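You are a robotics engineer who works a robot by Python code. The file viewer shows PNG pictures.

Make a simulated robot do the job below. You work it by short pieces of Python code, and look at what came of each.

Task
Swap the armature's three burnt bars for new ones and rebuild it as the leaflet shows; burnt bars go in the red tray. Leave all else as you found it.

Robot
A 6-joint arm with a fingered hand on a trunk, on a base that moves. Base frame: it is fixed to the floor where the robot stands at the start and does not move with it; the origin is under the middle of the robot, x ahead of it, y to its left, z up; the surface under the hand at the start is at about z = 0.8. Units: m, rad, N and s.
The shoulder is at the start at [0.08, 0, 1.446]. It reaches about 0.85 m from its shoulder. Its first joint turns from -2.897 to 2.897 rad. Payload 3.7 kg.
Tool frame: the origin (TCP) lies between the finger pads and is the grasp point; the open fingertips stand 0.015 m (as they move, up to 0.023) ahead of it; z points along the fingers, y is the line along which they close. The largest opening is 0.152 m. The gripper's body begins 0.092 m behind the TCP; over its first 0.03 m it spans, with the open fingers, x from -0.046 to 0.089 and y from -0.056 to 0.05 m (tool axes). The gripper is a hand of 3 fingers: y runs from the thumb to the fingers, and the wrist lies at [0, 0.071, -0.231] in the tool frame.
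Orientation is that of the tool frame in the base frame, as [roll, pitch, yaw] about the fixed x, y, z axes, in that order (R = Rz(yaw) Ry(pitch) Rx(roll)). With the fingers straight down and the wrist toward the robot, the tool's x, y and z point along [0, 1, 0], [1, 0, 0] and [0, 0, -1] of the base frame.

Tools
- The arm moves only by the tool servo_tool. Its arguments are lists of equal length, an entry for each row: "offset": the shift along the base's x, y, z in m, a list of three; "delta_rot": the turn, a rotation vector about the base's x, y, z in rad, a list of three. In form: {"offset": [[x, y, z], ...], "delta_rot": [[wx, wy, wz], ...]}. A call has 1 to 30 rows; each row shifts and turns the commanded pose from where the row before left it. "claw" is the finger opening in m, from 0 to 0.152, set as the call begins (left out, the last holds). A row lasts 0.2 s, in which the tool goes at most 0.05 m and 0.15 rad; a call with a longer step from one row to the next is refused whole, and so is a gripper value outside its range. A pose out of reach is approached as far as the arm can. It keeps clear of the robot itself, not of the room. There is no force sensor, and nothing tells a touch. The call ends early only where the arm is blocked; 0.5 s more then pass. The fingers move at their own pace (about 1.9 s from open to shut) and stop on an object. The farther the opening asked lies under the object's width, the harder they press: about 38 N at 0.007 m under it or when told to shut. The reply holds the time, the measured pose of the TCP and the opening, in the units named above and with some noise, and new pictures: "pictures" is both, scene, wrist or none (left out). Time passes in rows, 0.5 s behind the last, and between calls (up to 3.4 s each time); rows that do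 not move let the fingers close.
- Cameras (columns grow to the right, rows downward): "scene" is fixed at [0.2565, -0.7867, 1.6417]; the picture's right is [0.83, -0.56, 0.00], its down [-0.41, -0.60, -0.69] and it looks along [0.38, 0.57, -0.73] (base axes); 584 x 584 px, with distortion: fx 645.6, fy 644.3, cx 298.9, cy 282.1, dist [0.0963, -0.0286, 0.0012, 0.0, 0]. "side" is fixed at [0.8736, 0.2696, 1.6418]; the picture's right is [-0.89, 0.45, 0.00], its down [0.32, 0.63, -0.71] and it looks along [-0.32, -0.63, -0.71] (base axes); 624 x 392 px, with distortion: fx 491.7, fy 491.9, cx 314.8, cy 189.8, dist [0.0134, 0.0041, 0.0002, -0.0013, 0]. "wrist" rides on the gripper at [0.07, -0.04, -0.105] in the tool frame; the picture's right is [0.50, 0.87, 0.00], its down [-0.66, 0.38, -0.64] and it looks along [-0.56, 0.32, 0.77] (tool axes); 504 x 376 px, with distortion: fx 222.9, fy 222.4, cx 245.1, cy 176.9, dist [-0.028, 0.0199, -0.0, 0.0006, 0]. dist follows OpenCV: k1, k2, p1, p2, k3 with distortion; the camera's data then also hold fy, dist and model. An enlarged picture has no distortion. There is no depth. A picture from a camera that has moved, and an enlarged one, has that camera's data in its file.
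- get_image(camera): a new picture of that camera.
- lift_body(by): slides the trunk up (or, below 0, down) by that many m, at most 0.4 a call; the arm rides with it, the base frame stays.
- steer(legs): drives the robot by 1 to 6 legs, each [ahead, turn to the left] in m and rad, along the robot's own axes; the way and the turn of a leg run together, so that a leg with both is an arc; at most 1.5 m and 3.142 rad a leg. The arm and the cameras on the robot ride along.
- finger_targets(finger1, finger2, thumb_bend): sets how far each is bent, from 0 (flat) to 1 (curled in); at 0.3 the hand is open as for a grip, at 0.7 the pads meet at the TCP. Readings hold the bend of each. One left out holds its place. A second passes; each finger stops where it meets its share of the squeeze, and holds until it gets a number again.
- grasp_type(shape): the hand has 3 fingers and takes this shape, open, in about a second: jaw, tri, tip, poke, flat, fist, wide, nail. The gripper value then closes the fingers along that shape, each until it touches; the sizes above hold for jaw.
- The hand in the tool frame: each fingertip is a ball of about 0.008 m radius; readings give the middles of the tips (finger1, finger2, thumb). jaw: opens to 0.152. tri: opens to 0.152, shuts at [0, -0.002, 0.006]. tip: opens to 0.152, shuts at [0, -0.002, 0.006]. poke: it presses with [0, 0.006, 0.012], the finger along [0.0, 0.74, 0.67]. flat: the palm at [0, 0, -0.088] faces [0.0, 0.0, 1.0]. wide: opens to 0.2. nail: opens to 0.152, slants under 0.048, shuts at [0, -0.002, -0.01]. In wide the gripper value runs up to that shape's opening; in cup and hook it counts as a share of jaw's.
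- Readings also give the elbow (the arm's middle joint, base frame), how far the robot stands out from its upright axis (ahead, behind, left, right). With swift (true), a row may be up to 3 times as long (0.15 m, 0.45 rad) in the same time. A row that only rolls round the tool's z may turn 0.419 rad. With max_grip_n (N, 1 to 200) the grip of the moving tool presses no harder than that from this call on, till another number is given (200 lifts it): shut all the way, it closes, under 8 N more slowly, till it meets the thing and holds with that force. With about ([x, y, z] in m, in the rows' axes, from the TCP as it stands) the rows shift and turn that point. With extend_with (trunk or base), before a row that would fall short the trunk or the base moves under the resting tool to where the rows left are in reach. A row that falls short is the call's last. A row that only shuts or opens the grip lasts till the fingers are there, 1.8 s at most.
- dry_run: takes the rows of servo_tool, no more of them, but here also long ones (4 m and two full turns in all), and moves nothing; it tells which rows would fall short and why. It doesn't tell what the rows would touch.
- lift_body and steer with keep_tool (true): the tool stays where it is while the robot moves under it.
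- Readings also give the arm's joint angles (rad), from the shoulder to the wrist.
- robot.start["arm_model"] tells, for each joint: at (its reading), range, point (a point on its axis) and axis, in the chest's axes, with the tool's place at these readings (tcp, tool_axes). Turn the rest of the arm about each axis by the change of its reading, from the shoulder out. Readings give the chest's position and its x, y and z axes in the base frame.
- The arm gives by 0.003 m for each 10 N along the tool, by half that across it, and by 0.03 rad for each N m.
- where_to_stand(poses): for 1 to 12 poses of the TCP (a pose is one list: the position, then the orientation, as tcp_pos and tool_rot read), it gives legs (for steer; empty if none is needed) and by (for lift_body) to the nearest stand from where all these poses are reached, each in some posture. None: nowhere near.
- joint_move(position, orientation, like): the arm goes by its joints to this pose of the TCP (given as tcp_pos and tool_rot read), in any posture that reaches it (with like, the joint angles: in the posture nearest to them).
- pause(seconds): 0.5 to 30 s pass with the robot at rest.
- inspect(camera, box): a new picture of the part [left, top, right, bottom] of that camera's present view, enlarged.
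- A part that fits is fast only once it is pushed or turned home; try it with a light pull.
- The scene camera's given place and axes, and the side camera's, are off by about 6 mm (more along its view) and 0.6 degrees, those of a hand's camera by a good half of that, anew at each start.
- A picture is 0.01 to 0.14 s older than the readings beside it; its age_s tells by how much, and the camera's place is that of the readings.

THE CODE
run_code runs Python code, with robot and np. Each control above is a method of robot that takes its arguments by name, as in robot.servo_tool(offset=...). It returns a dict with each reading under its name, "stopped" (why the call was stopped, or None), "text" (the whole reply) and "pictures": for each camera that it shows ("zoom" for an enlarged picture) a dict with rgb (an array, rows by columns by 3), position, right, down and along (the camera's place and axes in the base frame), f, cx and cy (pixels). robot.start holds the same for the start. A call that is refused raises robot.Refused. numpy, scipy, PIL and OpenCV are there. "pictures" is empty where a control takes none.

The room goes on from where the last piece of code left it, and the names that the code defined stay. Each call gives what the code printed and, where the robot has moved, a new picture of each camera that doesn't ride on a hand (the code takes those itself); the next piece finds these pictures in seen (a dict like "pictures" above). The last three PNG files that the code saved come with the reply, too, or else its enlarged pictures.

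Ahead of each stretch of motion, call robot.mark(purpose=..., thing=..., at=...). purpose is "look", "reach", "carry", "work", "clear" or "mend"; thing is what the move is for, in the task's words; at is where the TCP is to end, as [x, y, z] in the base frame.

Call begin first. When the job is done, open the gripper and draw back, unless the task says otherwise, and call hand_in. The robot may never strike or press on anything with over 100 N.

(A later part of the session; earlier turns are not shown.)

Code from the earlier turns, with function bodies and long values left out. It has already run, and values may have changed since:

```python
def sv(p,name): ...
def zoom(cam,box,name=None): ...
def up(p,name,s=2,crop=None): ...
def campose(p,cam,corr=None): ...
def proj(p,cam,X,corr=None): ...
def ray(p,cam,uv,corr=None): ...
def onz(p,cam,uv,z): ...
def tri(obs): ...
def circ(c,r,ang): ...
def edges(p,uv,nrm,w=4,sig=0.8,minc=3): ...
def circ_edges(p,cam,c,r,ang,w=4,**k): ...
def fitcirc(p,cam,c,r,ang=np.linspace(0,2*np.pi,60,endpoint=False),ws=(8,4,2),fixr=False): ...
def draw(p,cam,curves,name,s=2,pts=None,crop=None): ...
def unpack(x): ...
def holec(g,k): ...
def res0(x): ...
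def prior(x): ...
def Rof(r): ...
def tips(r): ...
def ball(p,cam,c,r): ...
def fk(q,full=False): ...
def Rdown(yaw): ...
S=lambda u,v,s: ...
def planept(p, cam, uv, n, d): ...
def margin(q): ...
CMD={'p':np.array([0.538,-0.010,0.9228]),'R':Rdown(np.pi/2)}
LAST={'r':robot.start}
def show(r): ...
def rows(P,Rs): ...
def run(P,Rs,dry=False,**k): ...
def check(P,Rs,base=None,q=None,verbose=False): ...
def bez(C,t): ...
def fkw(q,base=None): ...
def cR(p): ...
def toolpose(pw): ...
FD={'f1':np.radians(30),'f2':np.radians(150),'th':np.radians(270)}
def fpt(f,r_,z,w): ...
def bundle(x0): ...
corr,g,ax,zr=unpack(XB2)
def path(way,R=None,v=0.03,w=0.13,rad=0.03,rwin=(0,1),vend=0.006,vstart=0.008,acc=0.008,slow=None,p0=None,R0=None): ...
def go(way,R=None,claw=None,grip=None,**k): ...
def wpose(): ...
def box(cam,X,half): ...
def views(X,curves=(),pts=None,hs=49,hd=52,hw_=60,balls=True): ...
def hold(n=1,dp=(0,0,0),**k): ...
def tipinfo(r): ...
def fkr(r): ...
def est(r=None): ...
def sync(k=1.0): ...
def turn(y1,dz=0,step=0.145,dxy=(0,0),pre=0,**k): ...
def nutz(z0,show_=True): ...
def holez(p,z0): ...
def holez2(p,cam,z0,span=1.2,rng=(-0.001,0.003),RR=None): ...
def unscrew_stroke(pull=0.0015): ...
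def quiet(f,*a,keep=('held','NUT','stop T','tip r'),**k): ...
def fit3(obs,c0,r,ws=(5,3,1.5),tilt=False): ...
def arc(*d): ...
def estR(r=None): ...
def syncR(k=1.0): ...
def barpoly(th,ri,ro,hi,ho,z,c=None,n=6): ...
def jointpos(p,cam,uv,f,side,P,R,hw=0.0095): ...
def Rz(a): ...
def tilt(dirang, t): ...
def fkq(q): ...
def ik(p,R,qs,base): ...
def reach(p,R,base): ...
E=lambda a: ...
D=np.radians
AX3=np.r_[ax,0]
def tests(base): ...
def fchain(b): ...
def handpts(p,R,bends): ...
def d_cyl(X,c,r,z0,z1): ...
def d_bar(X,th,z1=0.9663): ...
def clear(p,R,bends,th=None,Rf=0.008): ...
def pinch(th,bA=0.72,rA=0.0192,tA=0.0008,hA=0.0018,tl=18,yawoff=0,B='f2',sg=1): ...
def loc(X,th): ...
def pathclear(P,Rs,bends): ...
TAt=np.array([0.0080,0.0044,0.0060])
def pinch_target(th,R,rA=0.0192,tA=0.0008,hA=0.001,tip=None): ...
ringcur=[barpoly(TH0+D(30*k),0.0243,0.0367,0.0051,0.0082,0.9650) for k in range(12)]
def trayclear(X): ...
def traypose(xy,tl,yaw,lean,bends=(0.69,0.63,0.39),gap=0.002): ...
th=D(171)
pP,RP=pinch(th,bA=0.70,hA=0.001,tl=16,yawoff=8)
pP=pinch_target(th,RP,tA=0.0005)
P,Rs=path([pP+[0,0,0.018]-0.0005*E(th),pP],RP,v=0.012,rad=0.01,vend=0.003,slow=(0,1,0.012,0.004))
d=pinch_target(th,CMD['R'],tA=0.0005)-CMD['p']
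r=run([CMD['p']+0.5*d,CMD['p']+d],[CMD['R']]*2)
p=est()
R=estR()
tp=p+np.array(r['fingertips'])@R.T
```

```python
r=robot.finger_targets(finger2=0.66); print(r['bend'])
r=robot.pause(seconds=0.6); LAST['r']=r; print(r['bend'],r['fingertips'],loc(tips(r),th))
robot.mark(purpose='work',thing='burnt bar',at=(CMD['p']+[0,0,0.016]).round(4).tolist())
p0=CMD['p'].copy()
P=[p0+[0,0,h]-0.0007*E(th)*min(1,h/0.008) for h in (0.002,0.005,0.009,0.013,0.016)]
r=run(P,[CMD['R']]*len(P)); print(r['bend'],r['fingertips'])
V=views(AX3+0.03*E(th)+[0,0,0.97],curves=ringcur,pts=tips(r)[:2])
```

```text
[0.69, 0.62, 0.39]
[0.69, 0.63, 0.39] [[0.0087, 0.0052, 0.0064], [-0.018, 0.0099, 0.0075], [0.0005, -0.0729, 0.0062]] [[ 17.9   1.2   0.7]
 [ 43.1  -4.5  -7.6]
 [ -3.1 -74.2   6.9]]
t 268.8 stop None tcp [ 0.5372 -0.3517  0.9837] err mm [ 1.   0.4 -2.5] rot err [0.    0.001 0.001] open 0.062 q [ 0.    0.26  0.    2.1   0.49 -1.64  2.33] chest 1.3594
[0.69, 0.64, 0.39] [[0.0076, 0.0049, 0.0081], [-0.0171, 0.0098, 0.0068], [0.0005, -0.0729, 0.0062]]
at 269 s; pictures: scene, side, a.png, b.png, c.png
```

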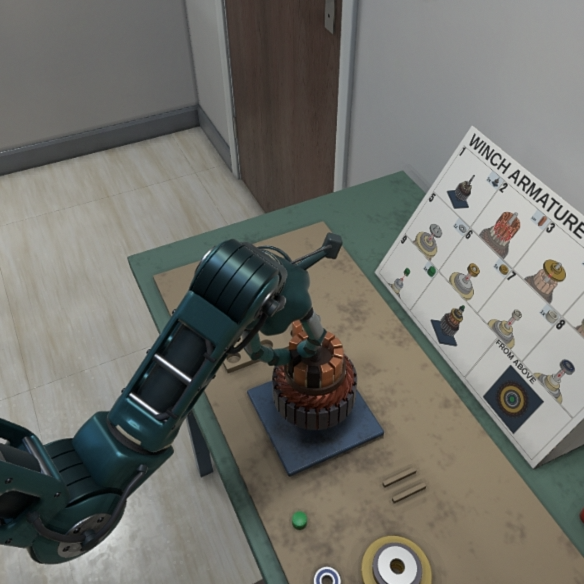

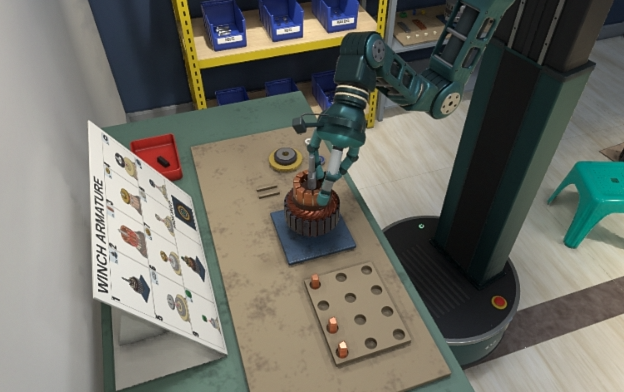

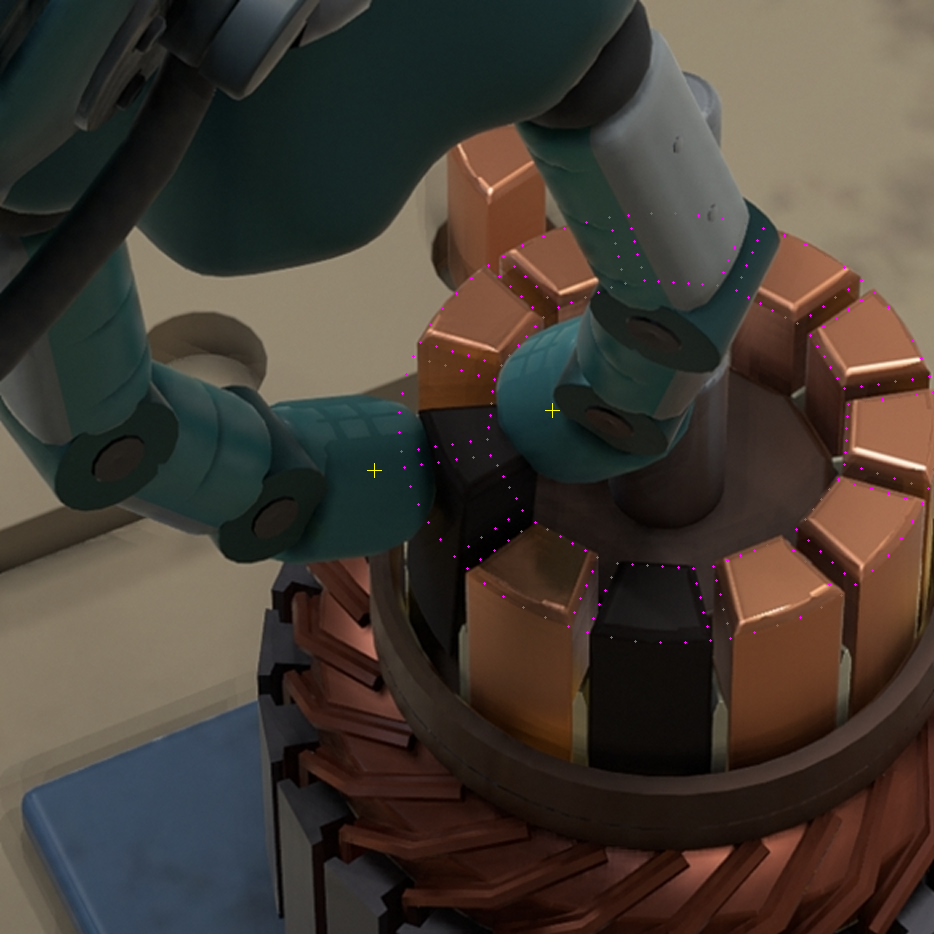

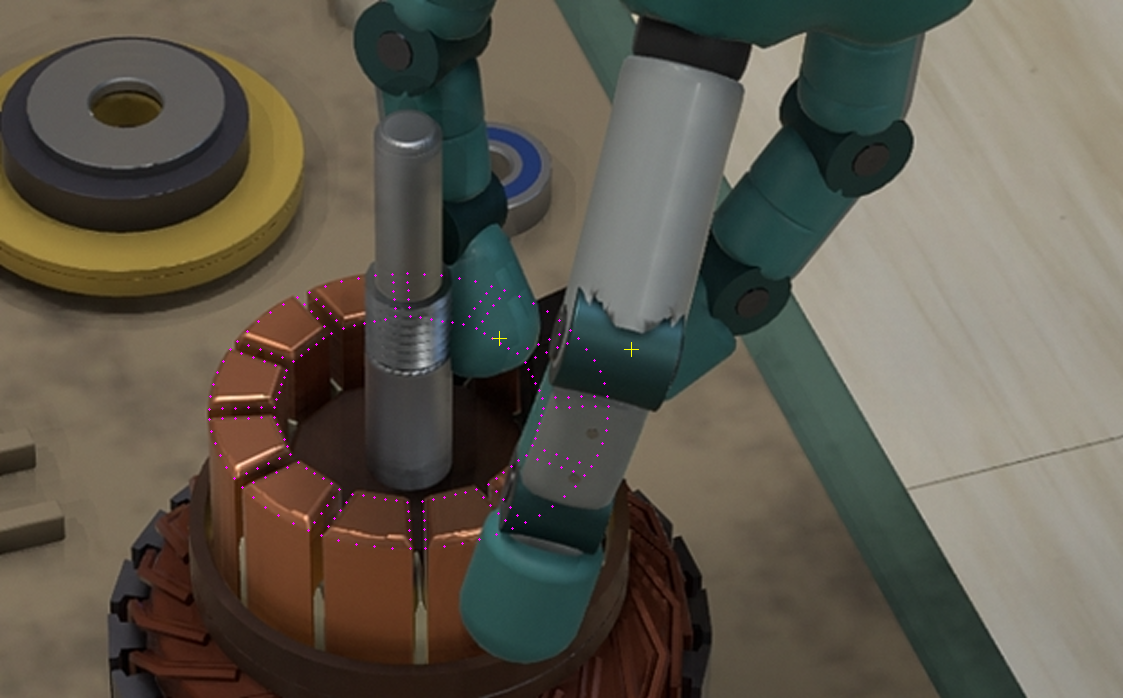

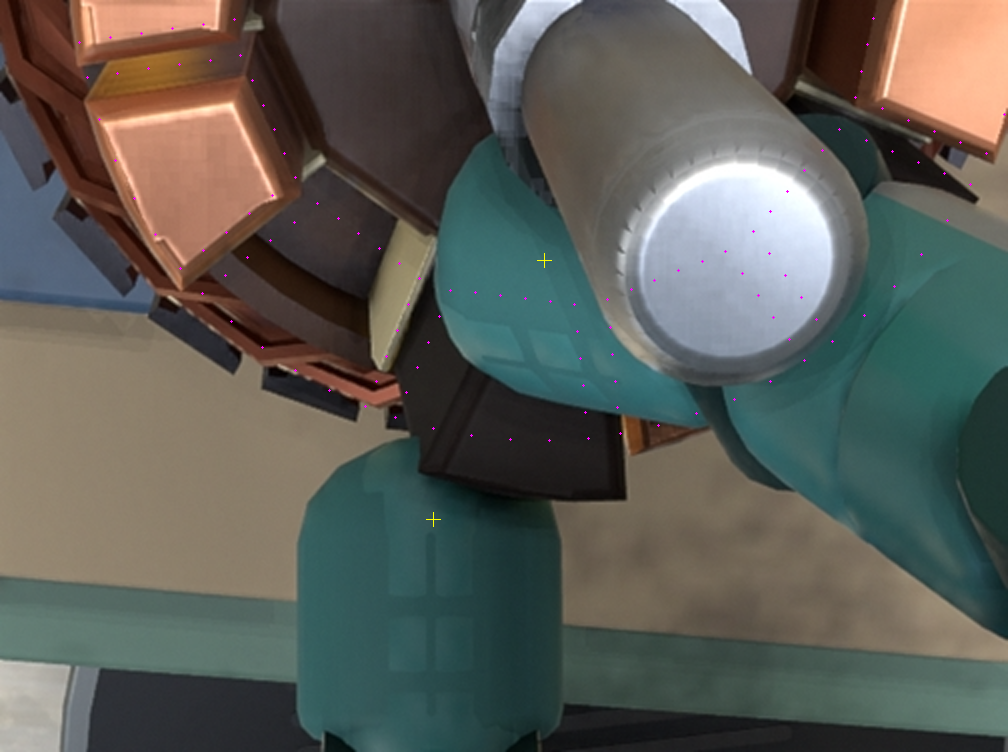

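```python
p0=CMD['p'].copy()
robot.mark(purpose='work',thing='burnt bar',at=(p0+[0,0,0.04]+0.012*E(th)).round(4).tolist())
r=go([p0+[0,0,0.018]+0.001*E(th),p0+[0,0,0.04]+0.012*E(th)],v=0.008,rad=0.008,vstart=0.004,vend=0.005); print(r['bend'],r['fingertips'])
V=views(AX3+0.035*E(th)+[0,0,0.99],pts=tips(r)[:2])
```

```text
rows 6 min margin 0.220 joint 6 row 5, max err 0.0000, min elbow 2.12 end q [-0.01  0.31  0.    2.22  0.5  -1.79  2.41]
t 270.4 stop None tcp [ 0.5251 -0.3487  1.0264] err mm [0.7 1.6 0.2] rot err [-0.001 -0.005  0.002] open 0.0587 q [-0.01  0.31  0.    2.22  0.5  -1.79  2.41] chest 1.3593
[0.71, 0.66, 0.39] [[0.004, 0.0022, 0.0057], [-0.0145, 0.0074, 0.0055], [0.0005, -0.0729, 0.0062]]
at 270 s; pictures: scene, side, a.png, b.png, c.png
```

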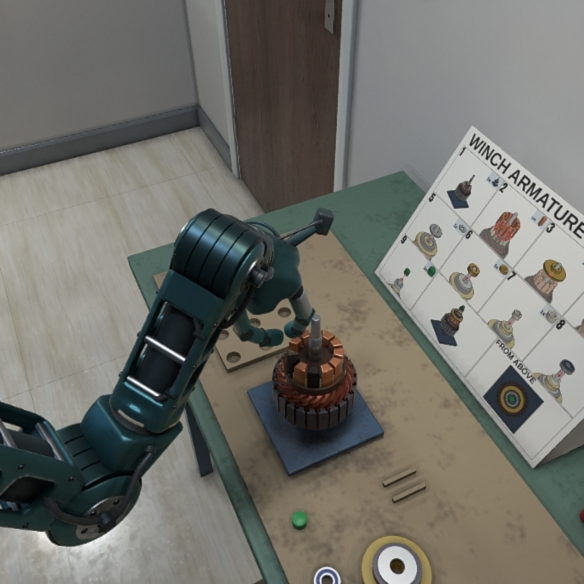

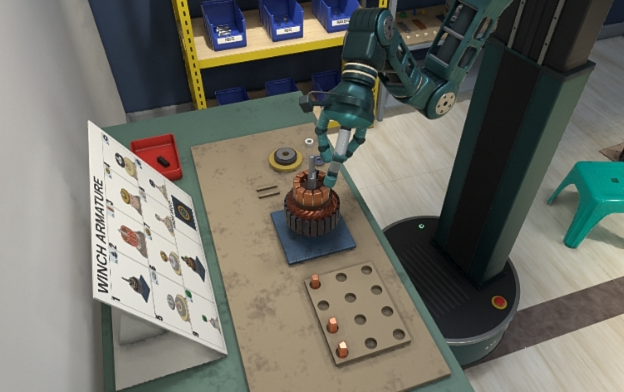

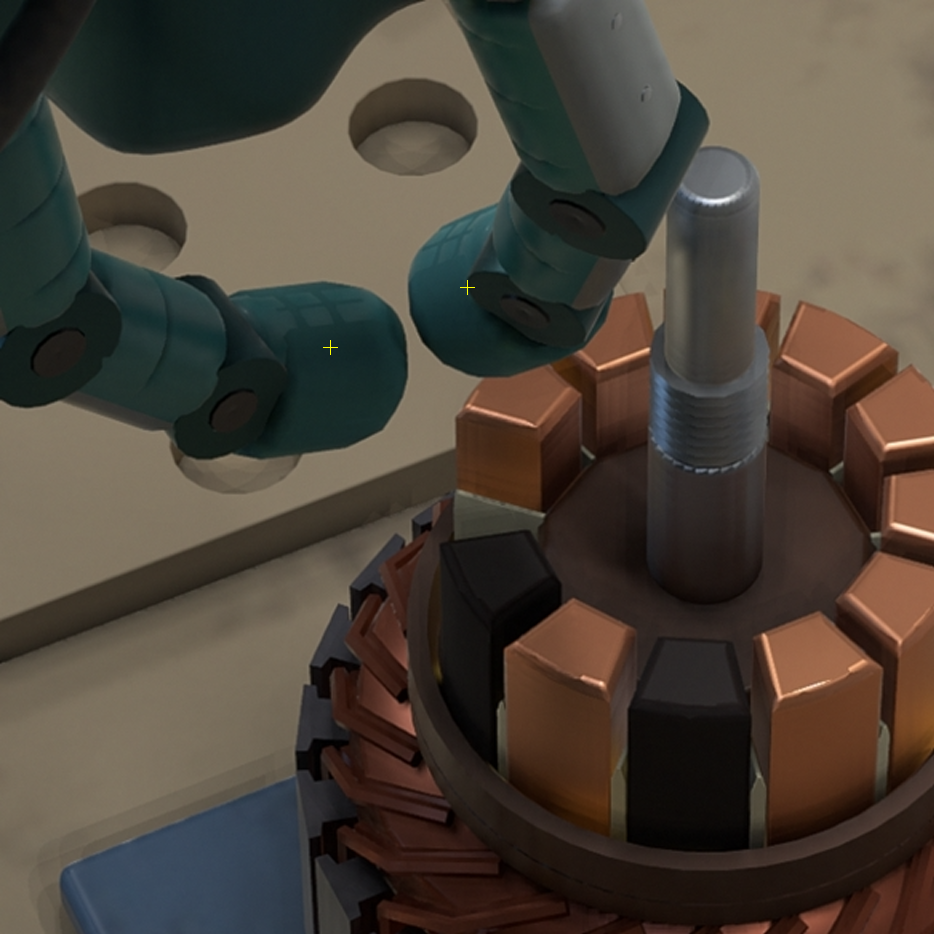

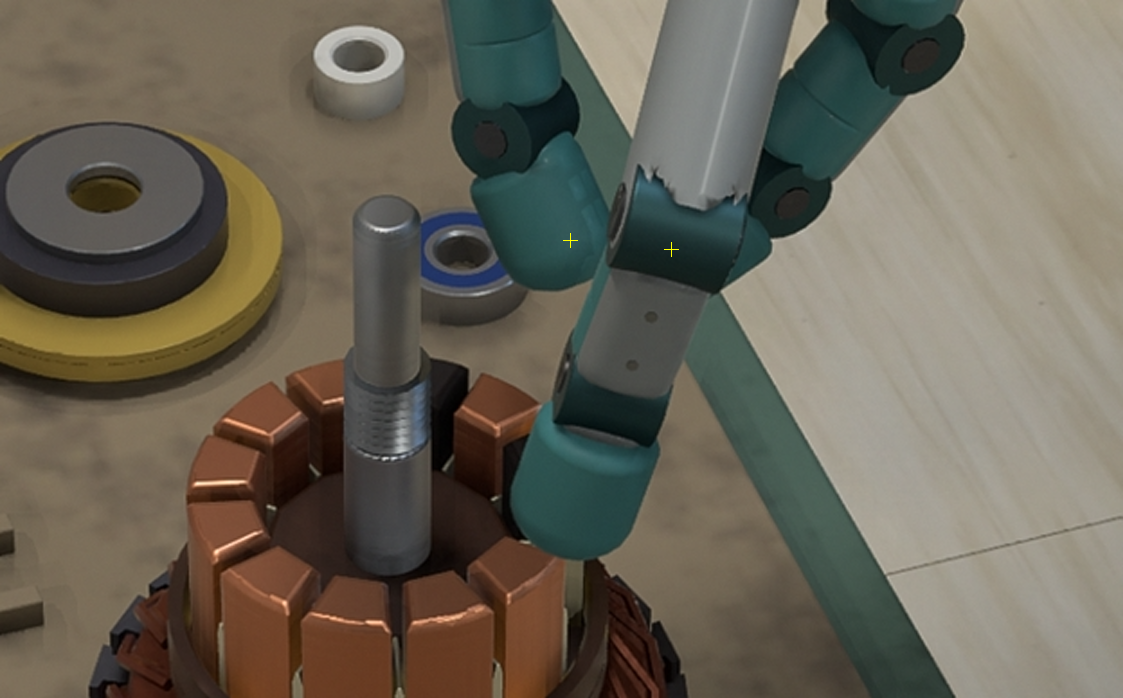

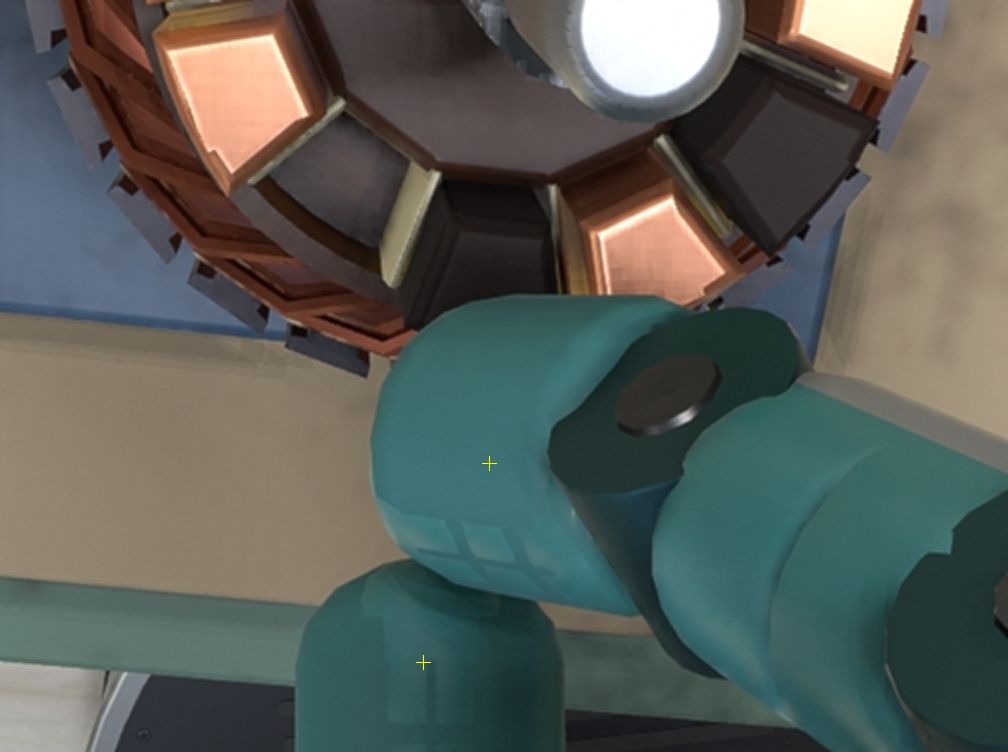

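```python
print(FD)
for b in (0.56,0.62,0.66,0.68,0.70,0.72,0.74,0.76): print(b,(fchain(b)*1e3).round(1).tolist())
def evalp(th,bA,rA,tA,hA,tl,yo,B='f2',sg=1,empty=()):
    p,R=pinch(th,bA=bA,rA=rA,tA=tA,hA=hA,tl=tl,yawoff=yo,B=B,sg=sg)
    A_={('f2',1):'f1',('f2',-1):'th',('f1',1):'th',('f1',-1):'f2'}[B,sg]
    names=('f1','f2','th')
    best=None
    for bB in np.arange(0.56,0.72,0.004):
        ch=fchain(bB)[-1]; X=p+R@np.array([ch[0]*np.cos(FD[B]),ch[0]*np.sin(FD[B]),ch[1]])
        l=loc(X,th)[0]
        if l[0]<rA*1e3+25.5: best=(bB,l); break
    bends=[bA if n==A_ else (best[0] if n==B else 0.39) for n in names]
    H=dict(zip(names,handpts(p,R,bends))); X=H[A_]
    sh=min(d_cyl(X,ax,0.008,0.9,0.997).min(),d_cyl(X,ax,0.006,0.9,1.031).min())-0.008
    ot=min(d_bar(X,th+D(30*k)).min() for k in range(1,12) if k not in empty)-0.008
    return p,R,sh*1e3,ot*1e3,best
res=[]
for tl in (6,10,14,18):
  for yo in (-6,0,6):
    for bA in (0.70,0.72,0.74):
      for rA in (0.0175,0.0185):
        p,R,sh,ot,best=evalp(th,bA,rA,0.001,-0.0035,tl,yo,empty=(11,))
        print(tl,yo,bA,rA,'shaft %.1f others %.1f'%(sh,ot),round(best[0],3),best[1])
```

```text
{'f1': np.float64(0.5235987755982988), 'f2': np.float64(2.6179938779914944), 'th': np.float64(4.71238898038469)}
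0.56 [[32.5, -108.0], [59.4, -44.6], [50.3, -11.4], [35.5, 6.0]]
0.62 [[32.5, -108.0], [53.5, -43.4], [40.6, -10.9], [23.7, 5.9]]
0.66 [[32.5, -108.0], [48.2, -43.1], [33.6, -11.3], [16.1, 5.8]]
0.68 [[32.5, -108.0], [45.7, -42.9], [30.0, -11.3], [12.2, 5.9]]
0.7 [[32.5, -108.0], [43.0, -42.7], [26.0, -11.3], [8.0, 6.0]]
0.72 [[32.5, -108.0], [41.5, -42.6], [23.0, -12.2], [4.0, 4.0]]
0.74 [[32.5, -108.0], [40.0, -42.5], [20.0, -13.0], [0.0, 2.0]]
0.76 [[32.5, -108.0], [40.0, -42.5], [20.0, -13.0], [0.0, 2.0]]
6 -6 0.7 0.0175 shaft 0.9 others -0.2 0.628 [42.5 -8.6 -6. ]
6 -6 0.7 0.0185 shaft 1.9 others -1.1 0.628 [43.5 -8.6 -6. ]
6 -6 0.72 0.0175 shaft 0.9 others -0.3 0.62 [42.4 -5.1 -8. ]
6 -6 0.72 0.0185 shaft 1.8 others -1.1 0.62 [43.4 -5.1 -8. ]
6 -6 0.74 0.0175 shaft 0.8 others -0.4 0.612 [ 42.2  -1.7 -10.1]
6 -6 0.74 0.0185 shaft 1.8 others -1.2 0.612 [ 43.2  -1.7 -10.1]
6 0 0.7 0.0175 shaft 0.3 others 0.3 0.632 [42.5 -5.9 -5.9]
6 0 0.7 0.0185 shaft 1.2 others -0.6 0.632 [43.5 -5.9 -5.9]
6 0 0.72 0.0175 shaft 0.3 others 0.3 0.62 [42.9 -2.5 -8.1]
6 0 0.72 0.0185 shaft 1.2 others -0.6 0.62 [43.9 -2.5 -8.1]
6 0 0.74 0.0175 shaft 0.2 others 0.3 0.612 [ 42.4   1.  -10.1]
6 0 0.74 0.0185 shaft 1.1 others -0.6 0.612 [ 43.4   1.  -10.1]
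6 6 0.7 0.0175 shaft -0.5 others 0.7 0.636 [42.3 -3.3 -5.9]
6 6 0.7 0.0185 shaft 0.4 others -0.1 0.636 [43.3 -3.3 -5.9]
6 6 0.72 0.0175 shaft -0.5 others 0.7 0.624 [42.3  0.2 -8. ]
6 6 0.72 0.0185 shaft 0.3 others -0.1 0.624 [43.3  0.2 -8. ]
6 6 0.74 0.0175 shaft -0.6 others 0.7 0.612 [ 42.2   3.7 -10.1]
6 6 0.74 0.0185 shaft 0.2 others -0.1 0.612 [ 43.2   3.7 -10.1]
10 -6 0.7 0.0175 shaft 1.2 others -0.5 0.628 [42.3 -8.6 -7.7]
10 -6 0.7 0.0185 shaft 2.2 others -1.3 0.628 [43.3 -8.6 -7.7]
10 -6 0.72 0.0175 shaft 1.2 others -0.6 0.616 [42.8 -5.2 -9.9]
10 -6 0.72 0.0185 shaft 2.1 others -1.4 0.616 [43.8 -5.2 -9.9]
10 -6 0.74 0.0175 shaft 1.1 others -0.7 0.608 [ 42.6  -1.7 -11.9]
10 -6 0.74 0.0185 shaft 2.0 others -1.5 0.608 [ 43.6  -1.7 -11.9]
10 0 0.7 0.0175 shaft 0.8 others 0.0 0.632 [42.3 -5.9 -7.7]
10 0 0.7 0.0185 shaft 1.7 others -0.9 0.632 [43.3 -5.9 -7.7]
10 0 0.72 0.0175 shaft 0.7 others 0.0 0.62 [42.5 -2.5 -9.8]
10 0 0.72 0.0185 shaft 1.6 others -0.8 0.62 [43.5 -2.5 -9.8]
10 0 0.74 0.0175 shaft 0.6 others 0.1 0.608 [ 42.7   1.  -12. ]
10 0 0.74 0.0185 shaft 1.5 others -0.8 0.608 [ 43.7   1.  -12. ]
10 6 0.7 0.0175 shaft 0.1 others 0.5 0.632 [42.9 -3.3 -7.8]
10 6 0.7 0.0185 shaft 1.0 others -0.4 0.632 [43.9 -3.3 -7.8]
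10 6 0.72 0.0175 shaft -0.1 others 0.5 0.62 [42.7  0.2 -9.9]
10 6 0.72 0.0185 shaft 0.8 others -0.3 0.62 [43.7  0.2 -9.9]
10 6 0.74 0.0175 shaft -0.2 others 0.6 0.608 [ 42.6   3.7 -11.9]
10 6 0.74 0.0185 shaft 0.7 others -0.3 0.608 [ 43.6   3.7 -11.9]
14 -6 0.7 0.0175 shaft 1.4 others -0.9 0.624 [42.7 -8.7 -9.7]
14 -6 0.7 0.0185 shaft 2.4 others -1.6 0.624 [43.7 -8.7 -9.7]
14 -6 0.72 0.0175 shaft 1.3 others -0.9 0.616 [ 42.3  -5.2 -11.7]
14 -6 0.72 0.0185 shaft 2.3 others -1.8 0.616 [ 43.3  -5.2 -11.7]
14 -6 0.74 0.0175 shaft 1.3 others -1.0 0.604 [ 42.7  -1.8 -13.9]
14 -6 0.74 0.0185 shaft 2.3 others -1.8 0.604 [ 43.7  -1.8 -13.9]
14 0 0.7 0.0175 shaft 1.1 others -0.3 0.628 [42.8 -5.9 -9.6]
14 0 0.7 0.0185 shaft 2.0 others -1.1 0.628 [43.8 -5.9 -9.6]
14 0 0.72 0.0175 shaft 1.0 others -0.2 0.616 [ 42.8  -2.5 -11.8]
14 0 0.72 0.0185 shaft 1.9 others -1.1 0.616 [ 43.8  -2.5 -11.8]
14 0 0.74 0.0175 shaft 0.8 others -0.2 0.604 [ 42.9   1.  -13.9]
14 0 0.74 0.0185 shaft 1.8 others -1.1 0.604 [ 43.9   1.  -13.9]
14 6 0.7 0.0175 shaft 0.5 others 0.2 0.632 [42.5 -3.3 -9.5]
14 6 0.7 0.0185 shaft 1.5 others -0.7 0.632 [43.5 -3.3 -9.5]
14 6 0.72 0.0175 shaft 0.4 others 0.3 0.62 [ 42.2   0.2 -11.6]
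14 6 0.72 0.0185 shaft 1.3 others -0.6 0.62 [ 43.2   0.2 -11.6]
14 6 0.74 0.0175 shaft 0.2 others 0.3 0.604 [ 42.7   3.8 -13.9]
14 6 0.74 0.0185 shaft 1.1 others -0.5 0.604 [ 43.7   3.8 -13.9]
18 -6 0.7 0.0175 shaft 1.5 others -1.2 0.624 [ 42.3  -8.7 -11.4]
18 -6 0.7 0.0185 shaft 2.5 others -2.0 0.624 [ 43.3  -8.7 -11.4]
18 -6 0.72 0.0175 shaft 1.5 others -1.3 0.612 [ 42.5  -5.3 -13.7]
18 -6 0.72 0.0185 shaft 2.5 others -2.1 0.612 [ 43.5  -5.3 -13.7]
18 -6 0.74 0.0175 shaft 1.4 others -1.4 0.6 [ 42.7  -1.9 -15.9]
18 -6 0.74 0.0185 shaft 2.4 others -2.2 0.6 [ 43.7  -1.9 -15.9]
18 0 0.7 0.0175 shaft 1.4 others -0.5 0.628 [ 42.3  -5.9 -11.4]
18 0 0.7 0.0185 shaft 2.3 others -1.4 0.628 [ 43.3  -5.9 -11.4]
18 0 0.72 0.0175 shaft 1.3 others -0.6 0.616 [ 42.2  -2.5 -13.5]
18 0 0.72 0.0185 shaft 2.2 others -1.4 0.616 [ 43.2  -2.5 -13.5]
18 0 0.74 0.0175 shaft 1.1 others -0.6 0.6 [ 42.9   1.  -16. ]
18 0 0.74 0.0185 shaft 2.1 others -1.4 0.6 [ 43.9   1.  -16. ]
18 6 0.7 0.0175 shaft 1.0 others -0.1 0.628 [ 42.8  -3.2 -11.6]
18 6 0.7 0.0185 shaft 1.9 others -0.9 0.628 [ 43.8  -3.2 -11.6]
18 6 0.72 0.0175 shaft 0.8 others -0.0 0.616 [ 42.4   0.3 -13.6]
18 6 0.72 0.0185 shaft 1.7 others -0.9 0.616 [ 43.4   0.3 -13.6]
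18 6 0.74 0.0175 shaft 0.6 others 0.1 0.6 [ 42.7   3.9 -15.9]
18 6 0.74 0.0185 shaft 1.5 others -0.8 0.6 [ 43.7   3.9 -15.9]
at 270 s; pictures: none, as the robot has not moved
```

```python
robot.mark(purpose='mend',thing='burnt bar',at=[0.537,-0.353,0.966])
r=robot.finger_targets(finger1=0.72,finger2=0.565); LAST['r']=r; print(r['bend'],r['fingertips'])
sync(0.6); syncR(0.6)
_,RP=pinch(th,bA=0.72,tl=10,yawoff=3)
TA2=np.array(r['fingertips'][0]); print(TA2)
pP=pinch_target(th,RP,rA=0.0183,tA=0.0,hA=-0.0035,tip=TA2); print(pP)
P,Rs=path([pP+[0,0,0.034]+0.001*E(th),pP+[0,0,0.016]],RP,v=0.012,rad=0.012,vend=0.003,rwin=(0,0.7)); check(P,Rs)
for p,R in zip(P,Rs): print(loc(p+R@TA2,th),{k:float(v) for k,v in clear(p,R,(0.72,0.565,0.39),th).items() if k in('f1 shaft','f1 bar','f1 others','th others','f2 bar','palm')})
print(clear(pP,RP,(0.72,0.565,0.39),th))
```

```text
[0.72, 0.59, 0.39] [[0.004, 0.0018, 0.0031], [-0.0261, 0.0149, 0.0057], [0.0005, -0.0729, 0.0062]]
sync mm [ 0.9  0.1 -0.4]
syncR [-0.     -0.0003  0.0005]
[0.004  0.0018 0.0031]
[ 0.5398 -0.3559  0.9641]
rows 5 min margin 0.244 joint 6 row 0, max err 0.0000, min elbow 2.03 end q [ 0.02  0.31  0.    2.03  0.49 -1.67  2.42]
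[[28.6 -2.5 49.6]] {'f1 shaft': 11.3, 'f1 bar': 39.3, 'f1 others': 39.9, 'f2 bar': 37.8, 'th others': 52.6, 'palm': 82.4}
[[23.8 -1.2 39.7]] {'f1 shaft': 7.4, 'f1 bar': 29.4, 'f1 others': 30.2, 'f2 bar': 28.5, 'th others': 42.6, 'palm': 70.4}
[[20.2 -0.3 29.3]] {'f1 shaft': 3.1, 'f1 bar': 19.4, 'f1 others': 20.4, 'f2 bar': 19.5, 'th others': 33.5, 'palm': 58.6}
[[18.6 -0.  18.6]] {'f1 shaft': 1.3, 'f1 bar': 9.4, 'f1 others': 11.0, 'f2 bar': 12.2, 'th others': 26.2, 'palm': 47.7}
[[18.3  0.  12.5]] {'f1 shaft': 1.0, 'f1 bar': 4.0, 'f1 others': 6.1, 'f2 bar': 10.1, 'th others': 23.1, 'palm': 41.6}
{'f1 shaft': np.float64(1.0), 'f1 bar': np.float64(-2.4), 'f1 others': np.float64(-0.3), 'f2 shaft': np.float64(38.5), 'f2 bar': np.float64(9.9), 'f2 others': np.float64(13.5), 'th shaft': np.float64(38.1), 'th bar': np.float64(59.7), 'th others': np.float64(19.8), 'palm': np.float64(25.8)}
at 272 s; pictures: scene, side
```

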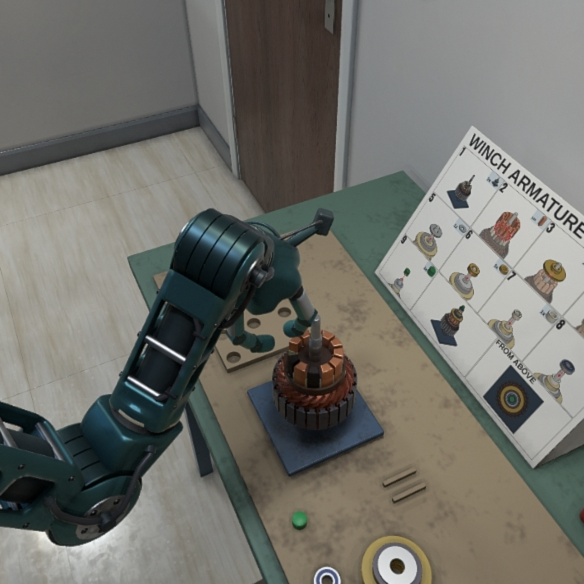

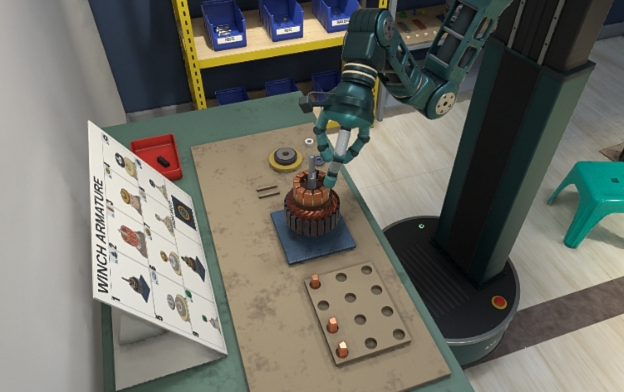

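```python
P,Rs=path([pP+[0,0,0.034]+0.0025*E(th),pP+[0,0,0.016]+0.001*E(th)],RP,v=0.011,rad=0.012,vend=0.003,rwin=(0,0.7))
r=run(P,Rs); p=est(); R=estR(); tp=p+np.array(r['fingertips'])@R.T; print(loc(tp,th),r['bend'],r['fingertips'])
print('est err',((p-CMD['p'])*1e3).round(1))
V=views(AX3+0.025*E(th)+[0,0,0.97],curves=ringcur,pts=tp[:2])
```

```text
t 273.0 stop None tcp [ 0.5398 -0.3558  0.9811] err mm [ 1. -0.  1.] rot err [-0.    -0.002  0.002] open 0.0589 q [ 0.02  0.3   0.    2.04  0.49 -1.68  2.43] chest 1.3593
[[ 18.8   0.4  13.3]
 [ 54.6  -1.4   3.2]
 [-12.  -67.8  15.7]] [0.72, 0.56, 0.39] [[0.004, 0.0018, 0.0031], [-0.0298, 0.017, 0.0068], [0.0005, -0.0729, 0.0062]]
est err [ 0.4 -0.4  0.8]
at 273 s; pictures: scene, side, a.png, b.png, c.png
```

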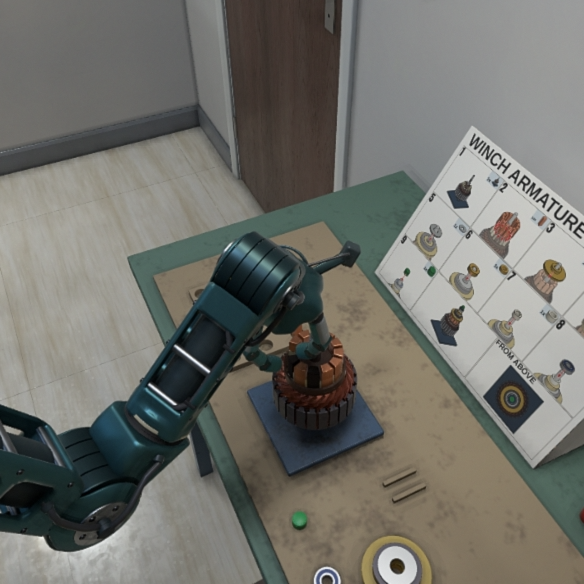

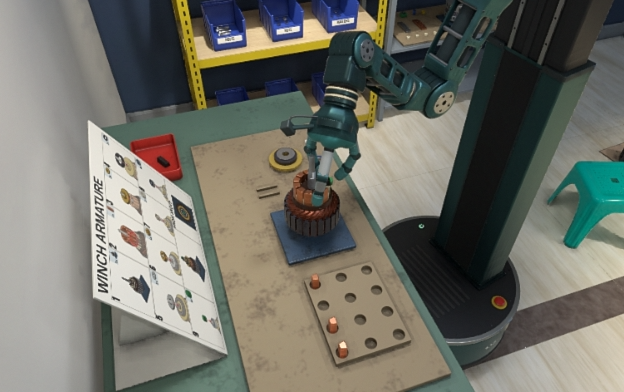

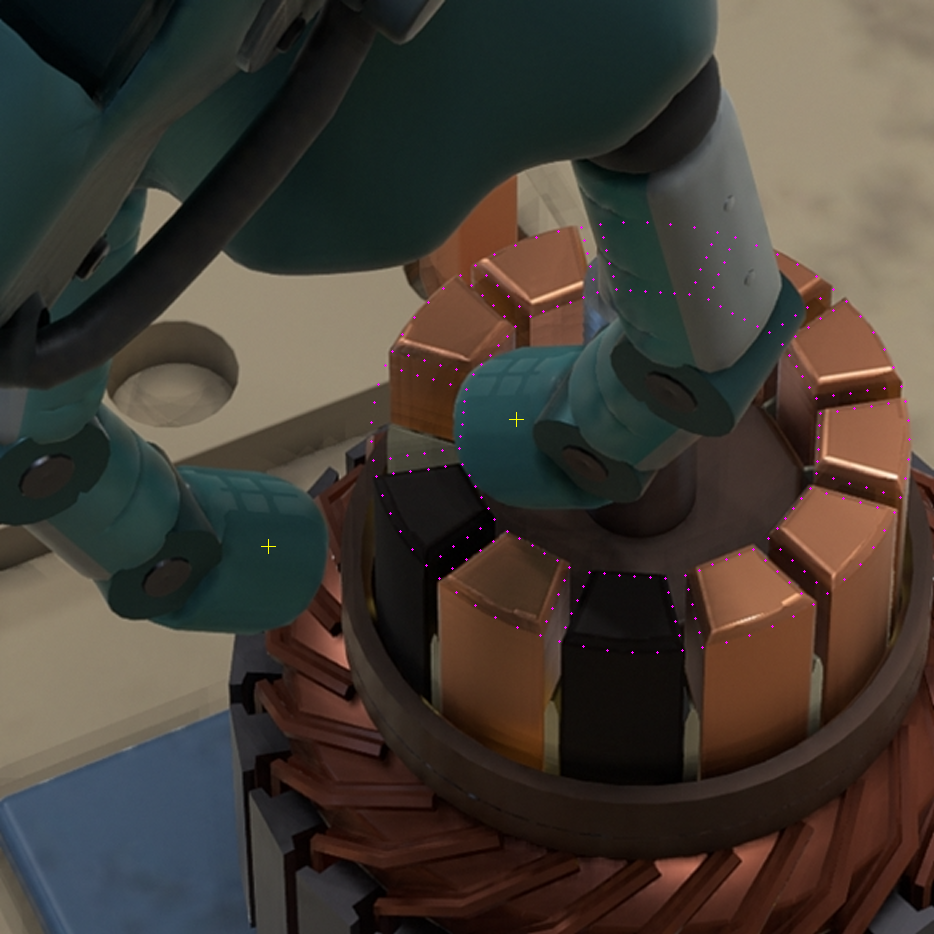

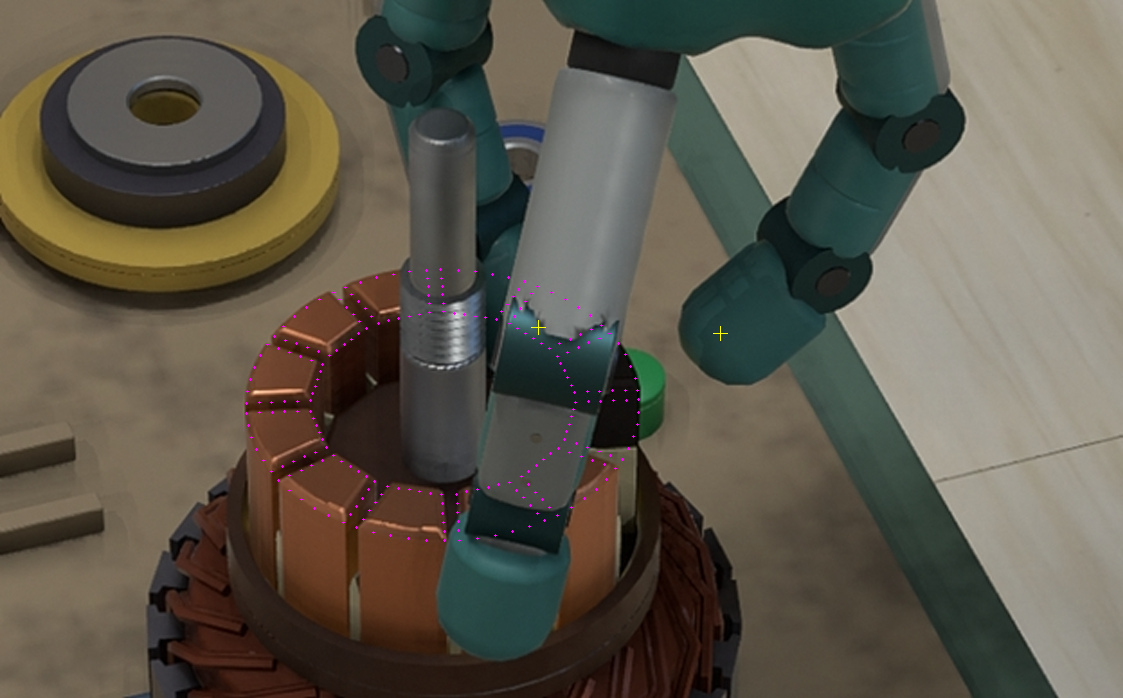

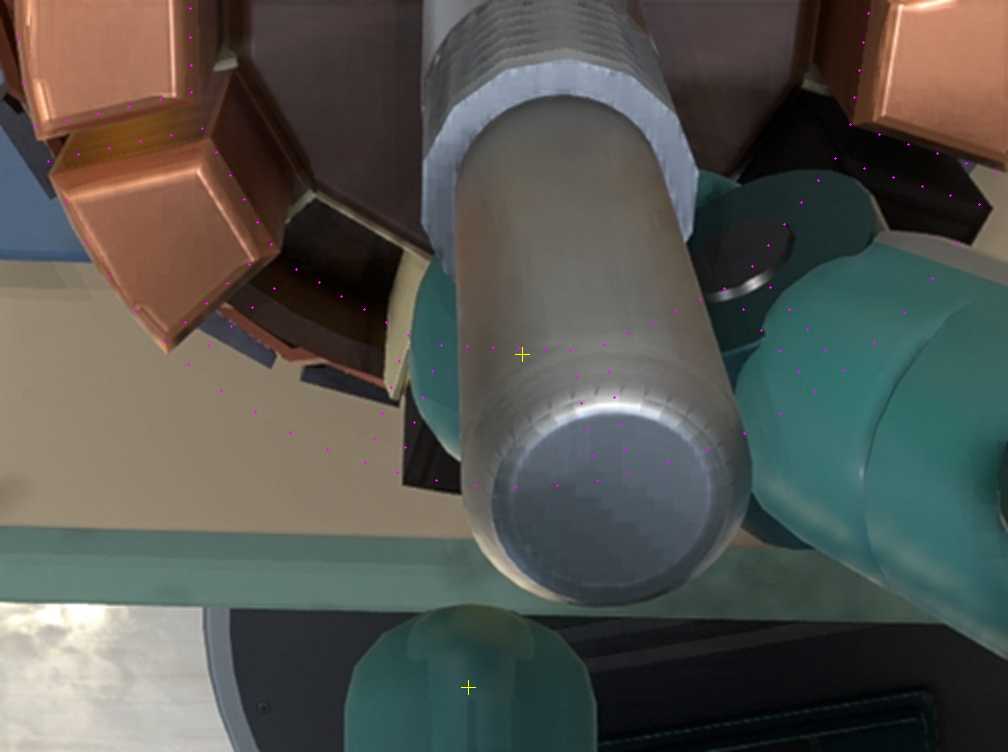

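```python
CMD['p']=CMD['p']+0.7*(p-CMD['p'])
pP=pinch_target(th,RP,rA=0.0184,tA=-0.0003,hA=-0.0038,tip=TA2)
d=pP-CMD['p']; P=[CMD['p']+d*np.array([min(1,2*f),min(1,2*f),f]) for f in (0.2,0.42,0.62,0.8,0.92,1.0)]
r=run(P,[RP]*len(P)); p=est(); R=estR(); tp=p+np.array(r['fingertips'])@R.T; print(loc(tp,th),r['bend'],r['fingertips'])
print('est err',((p-CMD['p'])*1e3).round(1))
V=views(AX3+0.025*E(th)+[0,0,0.965],curves=ringcur,pts=tp[:2])
```

```text
t 274.5 stop None tcp [ 0.5401 -0.3552  0.9628] err mm [ 0.4  0.4 -1. ] rot err [-0.    -0.002  0.002] open 0.0589 q [ 0.02  0.28  0.    2.    0.49 -1.62  2.4 ] chest 1.3602
[[ 18.1  -0.9  -4.1]
 [ 53.9  -2.7 -14.2]
 [-12.7 -69.1  -1.7]] [0.72, 0.56, 0.39] [[0.004, 0.0018, 0.0031], [-0.0298, 0.017, 0.0068], [0.0005, -0.0729, 0.0062]]
est err [ 0.4  0.5 -0.3]
at 275 s; pictures: scene, side, a.png, b.png, c.png
```

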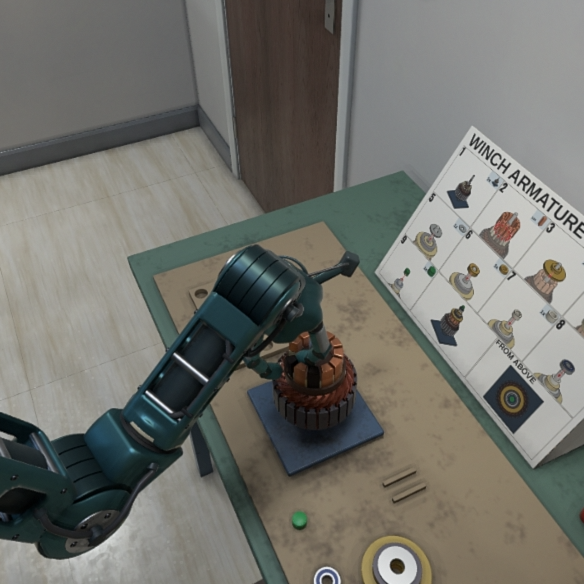

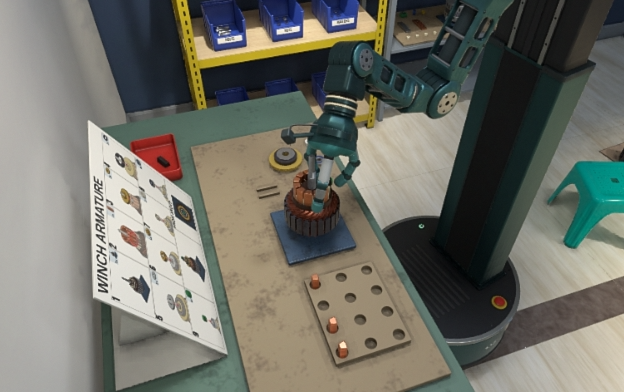

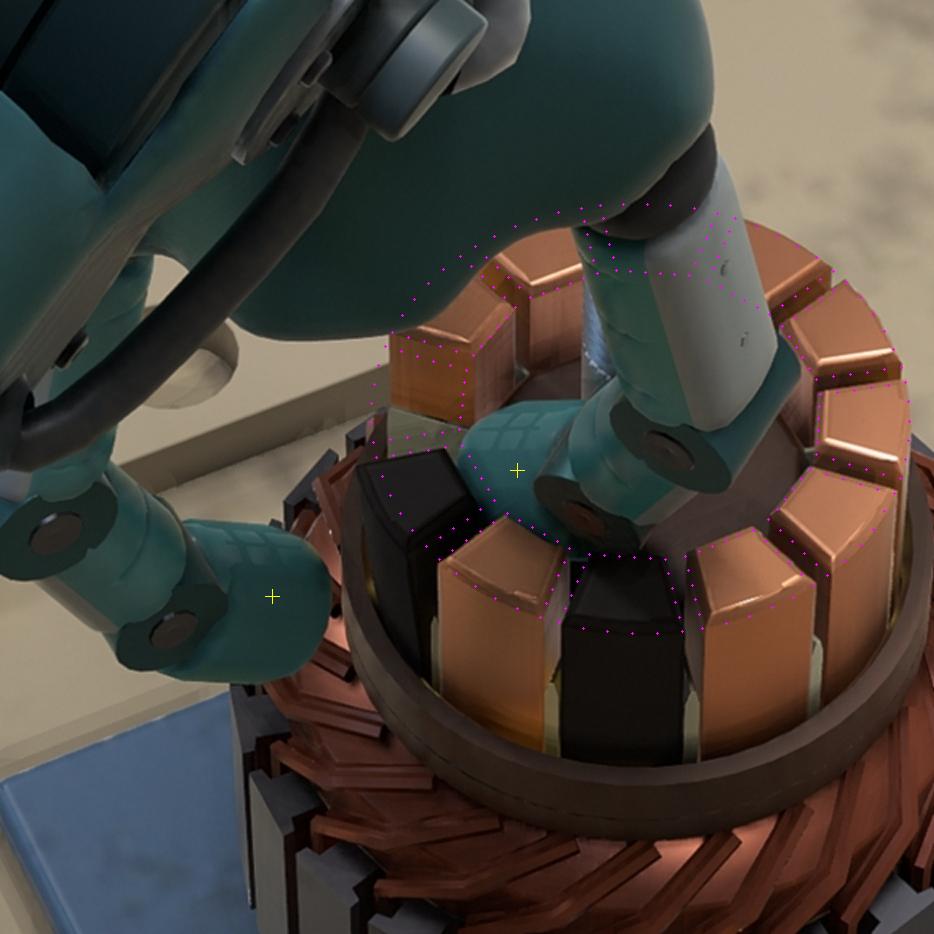

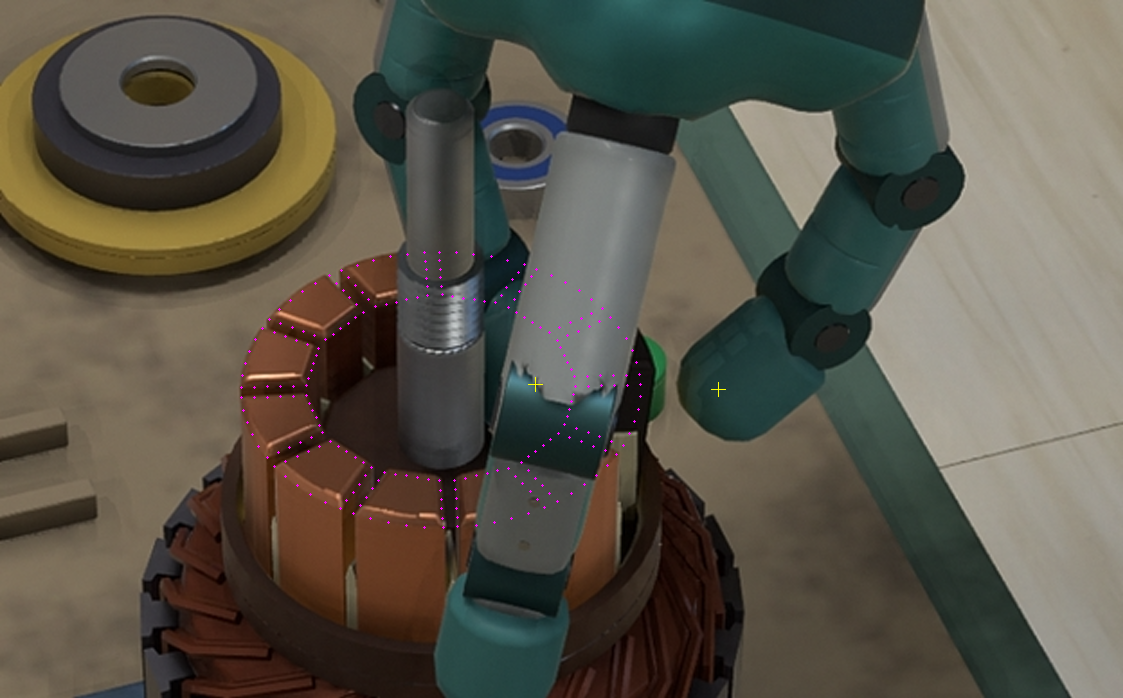

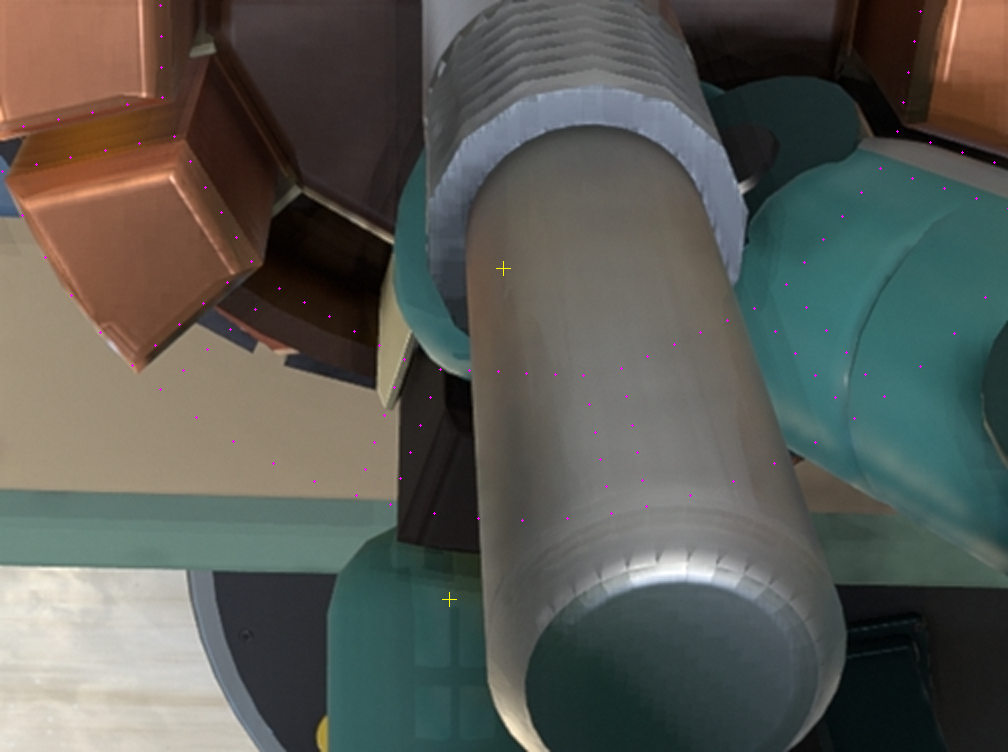

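```python
r=robot.finger_targets(finger2=0.655); print(r['bend'])
r=robot.pause(seconds=0.6); LAST['r']=r; print(r['bend'],r['fingertips'],loc(tips(r),th))
p0=CMD['p'].copy()
robot.mark(purpose='work',thing='burnt bar',at=(p0+[0,0,0.028]).round(4).tolist())
P=[p0+[0,0,h]+0.0005*E(th)*min(1,h/0.02) for h in (0.002,0.005,0.010,0.016,0.022,0.026,0.028)]
r=run(P,[CMD['R']]*len(P)); print(r['bend'],r['fingertips'])
V=views(AX3+0.03*E(th)+[0,0,0.975],curves=ringcur,pts=tips(r)[:2])
```

```text
[0.72, 0.61, 0.39]
[0.72, 0.61, 0.39] [[0.0033, 0.0017, 0.0039], [-0.0206, 0.0119, 0.0084], [0.0005, -0.0729, 0.0062]] [[ 19.7  -1.3  -5.3]
 [ 44.4  -3.  -14.2]
 [-11.5 -69.1  -2. ]]
t 278.3 stop None tcp [ 0.5392 -0.3544  0.9906] err mm [-0.   1.1 -1.2] rot err [ 0.002 -0.002  0.002] open 0.0587 q [ 0.02  0.32  0.    2.05  0.49 -1.7   2.44] chest 1.3599
[0.72, 0.61, 0.39] [[0.0043, 0.0024, 0.0038], [-0.02, 0.0124, 0.0086], [0.0005, -0.0729, 0.0062]]
at 278 s; pictures: scene, side, a.png, b.png, c.png
```

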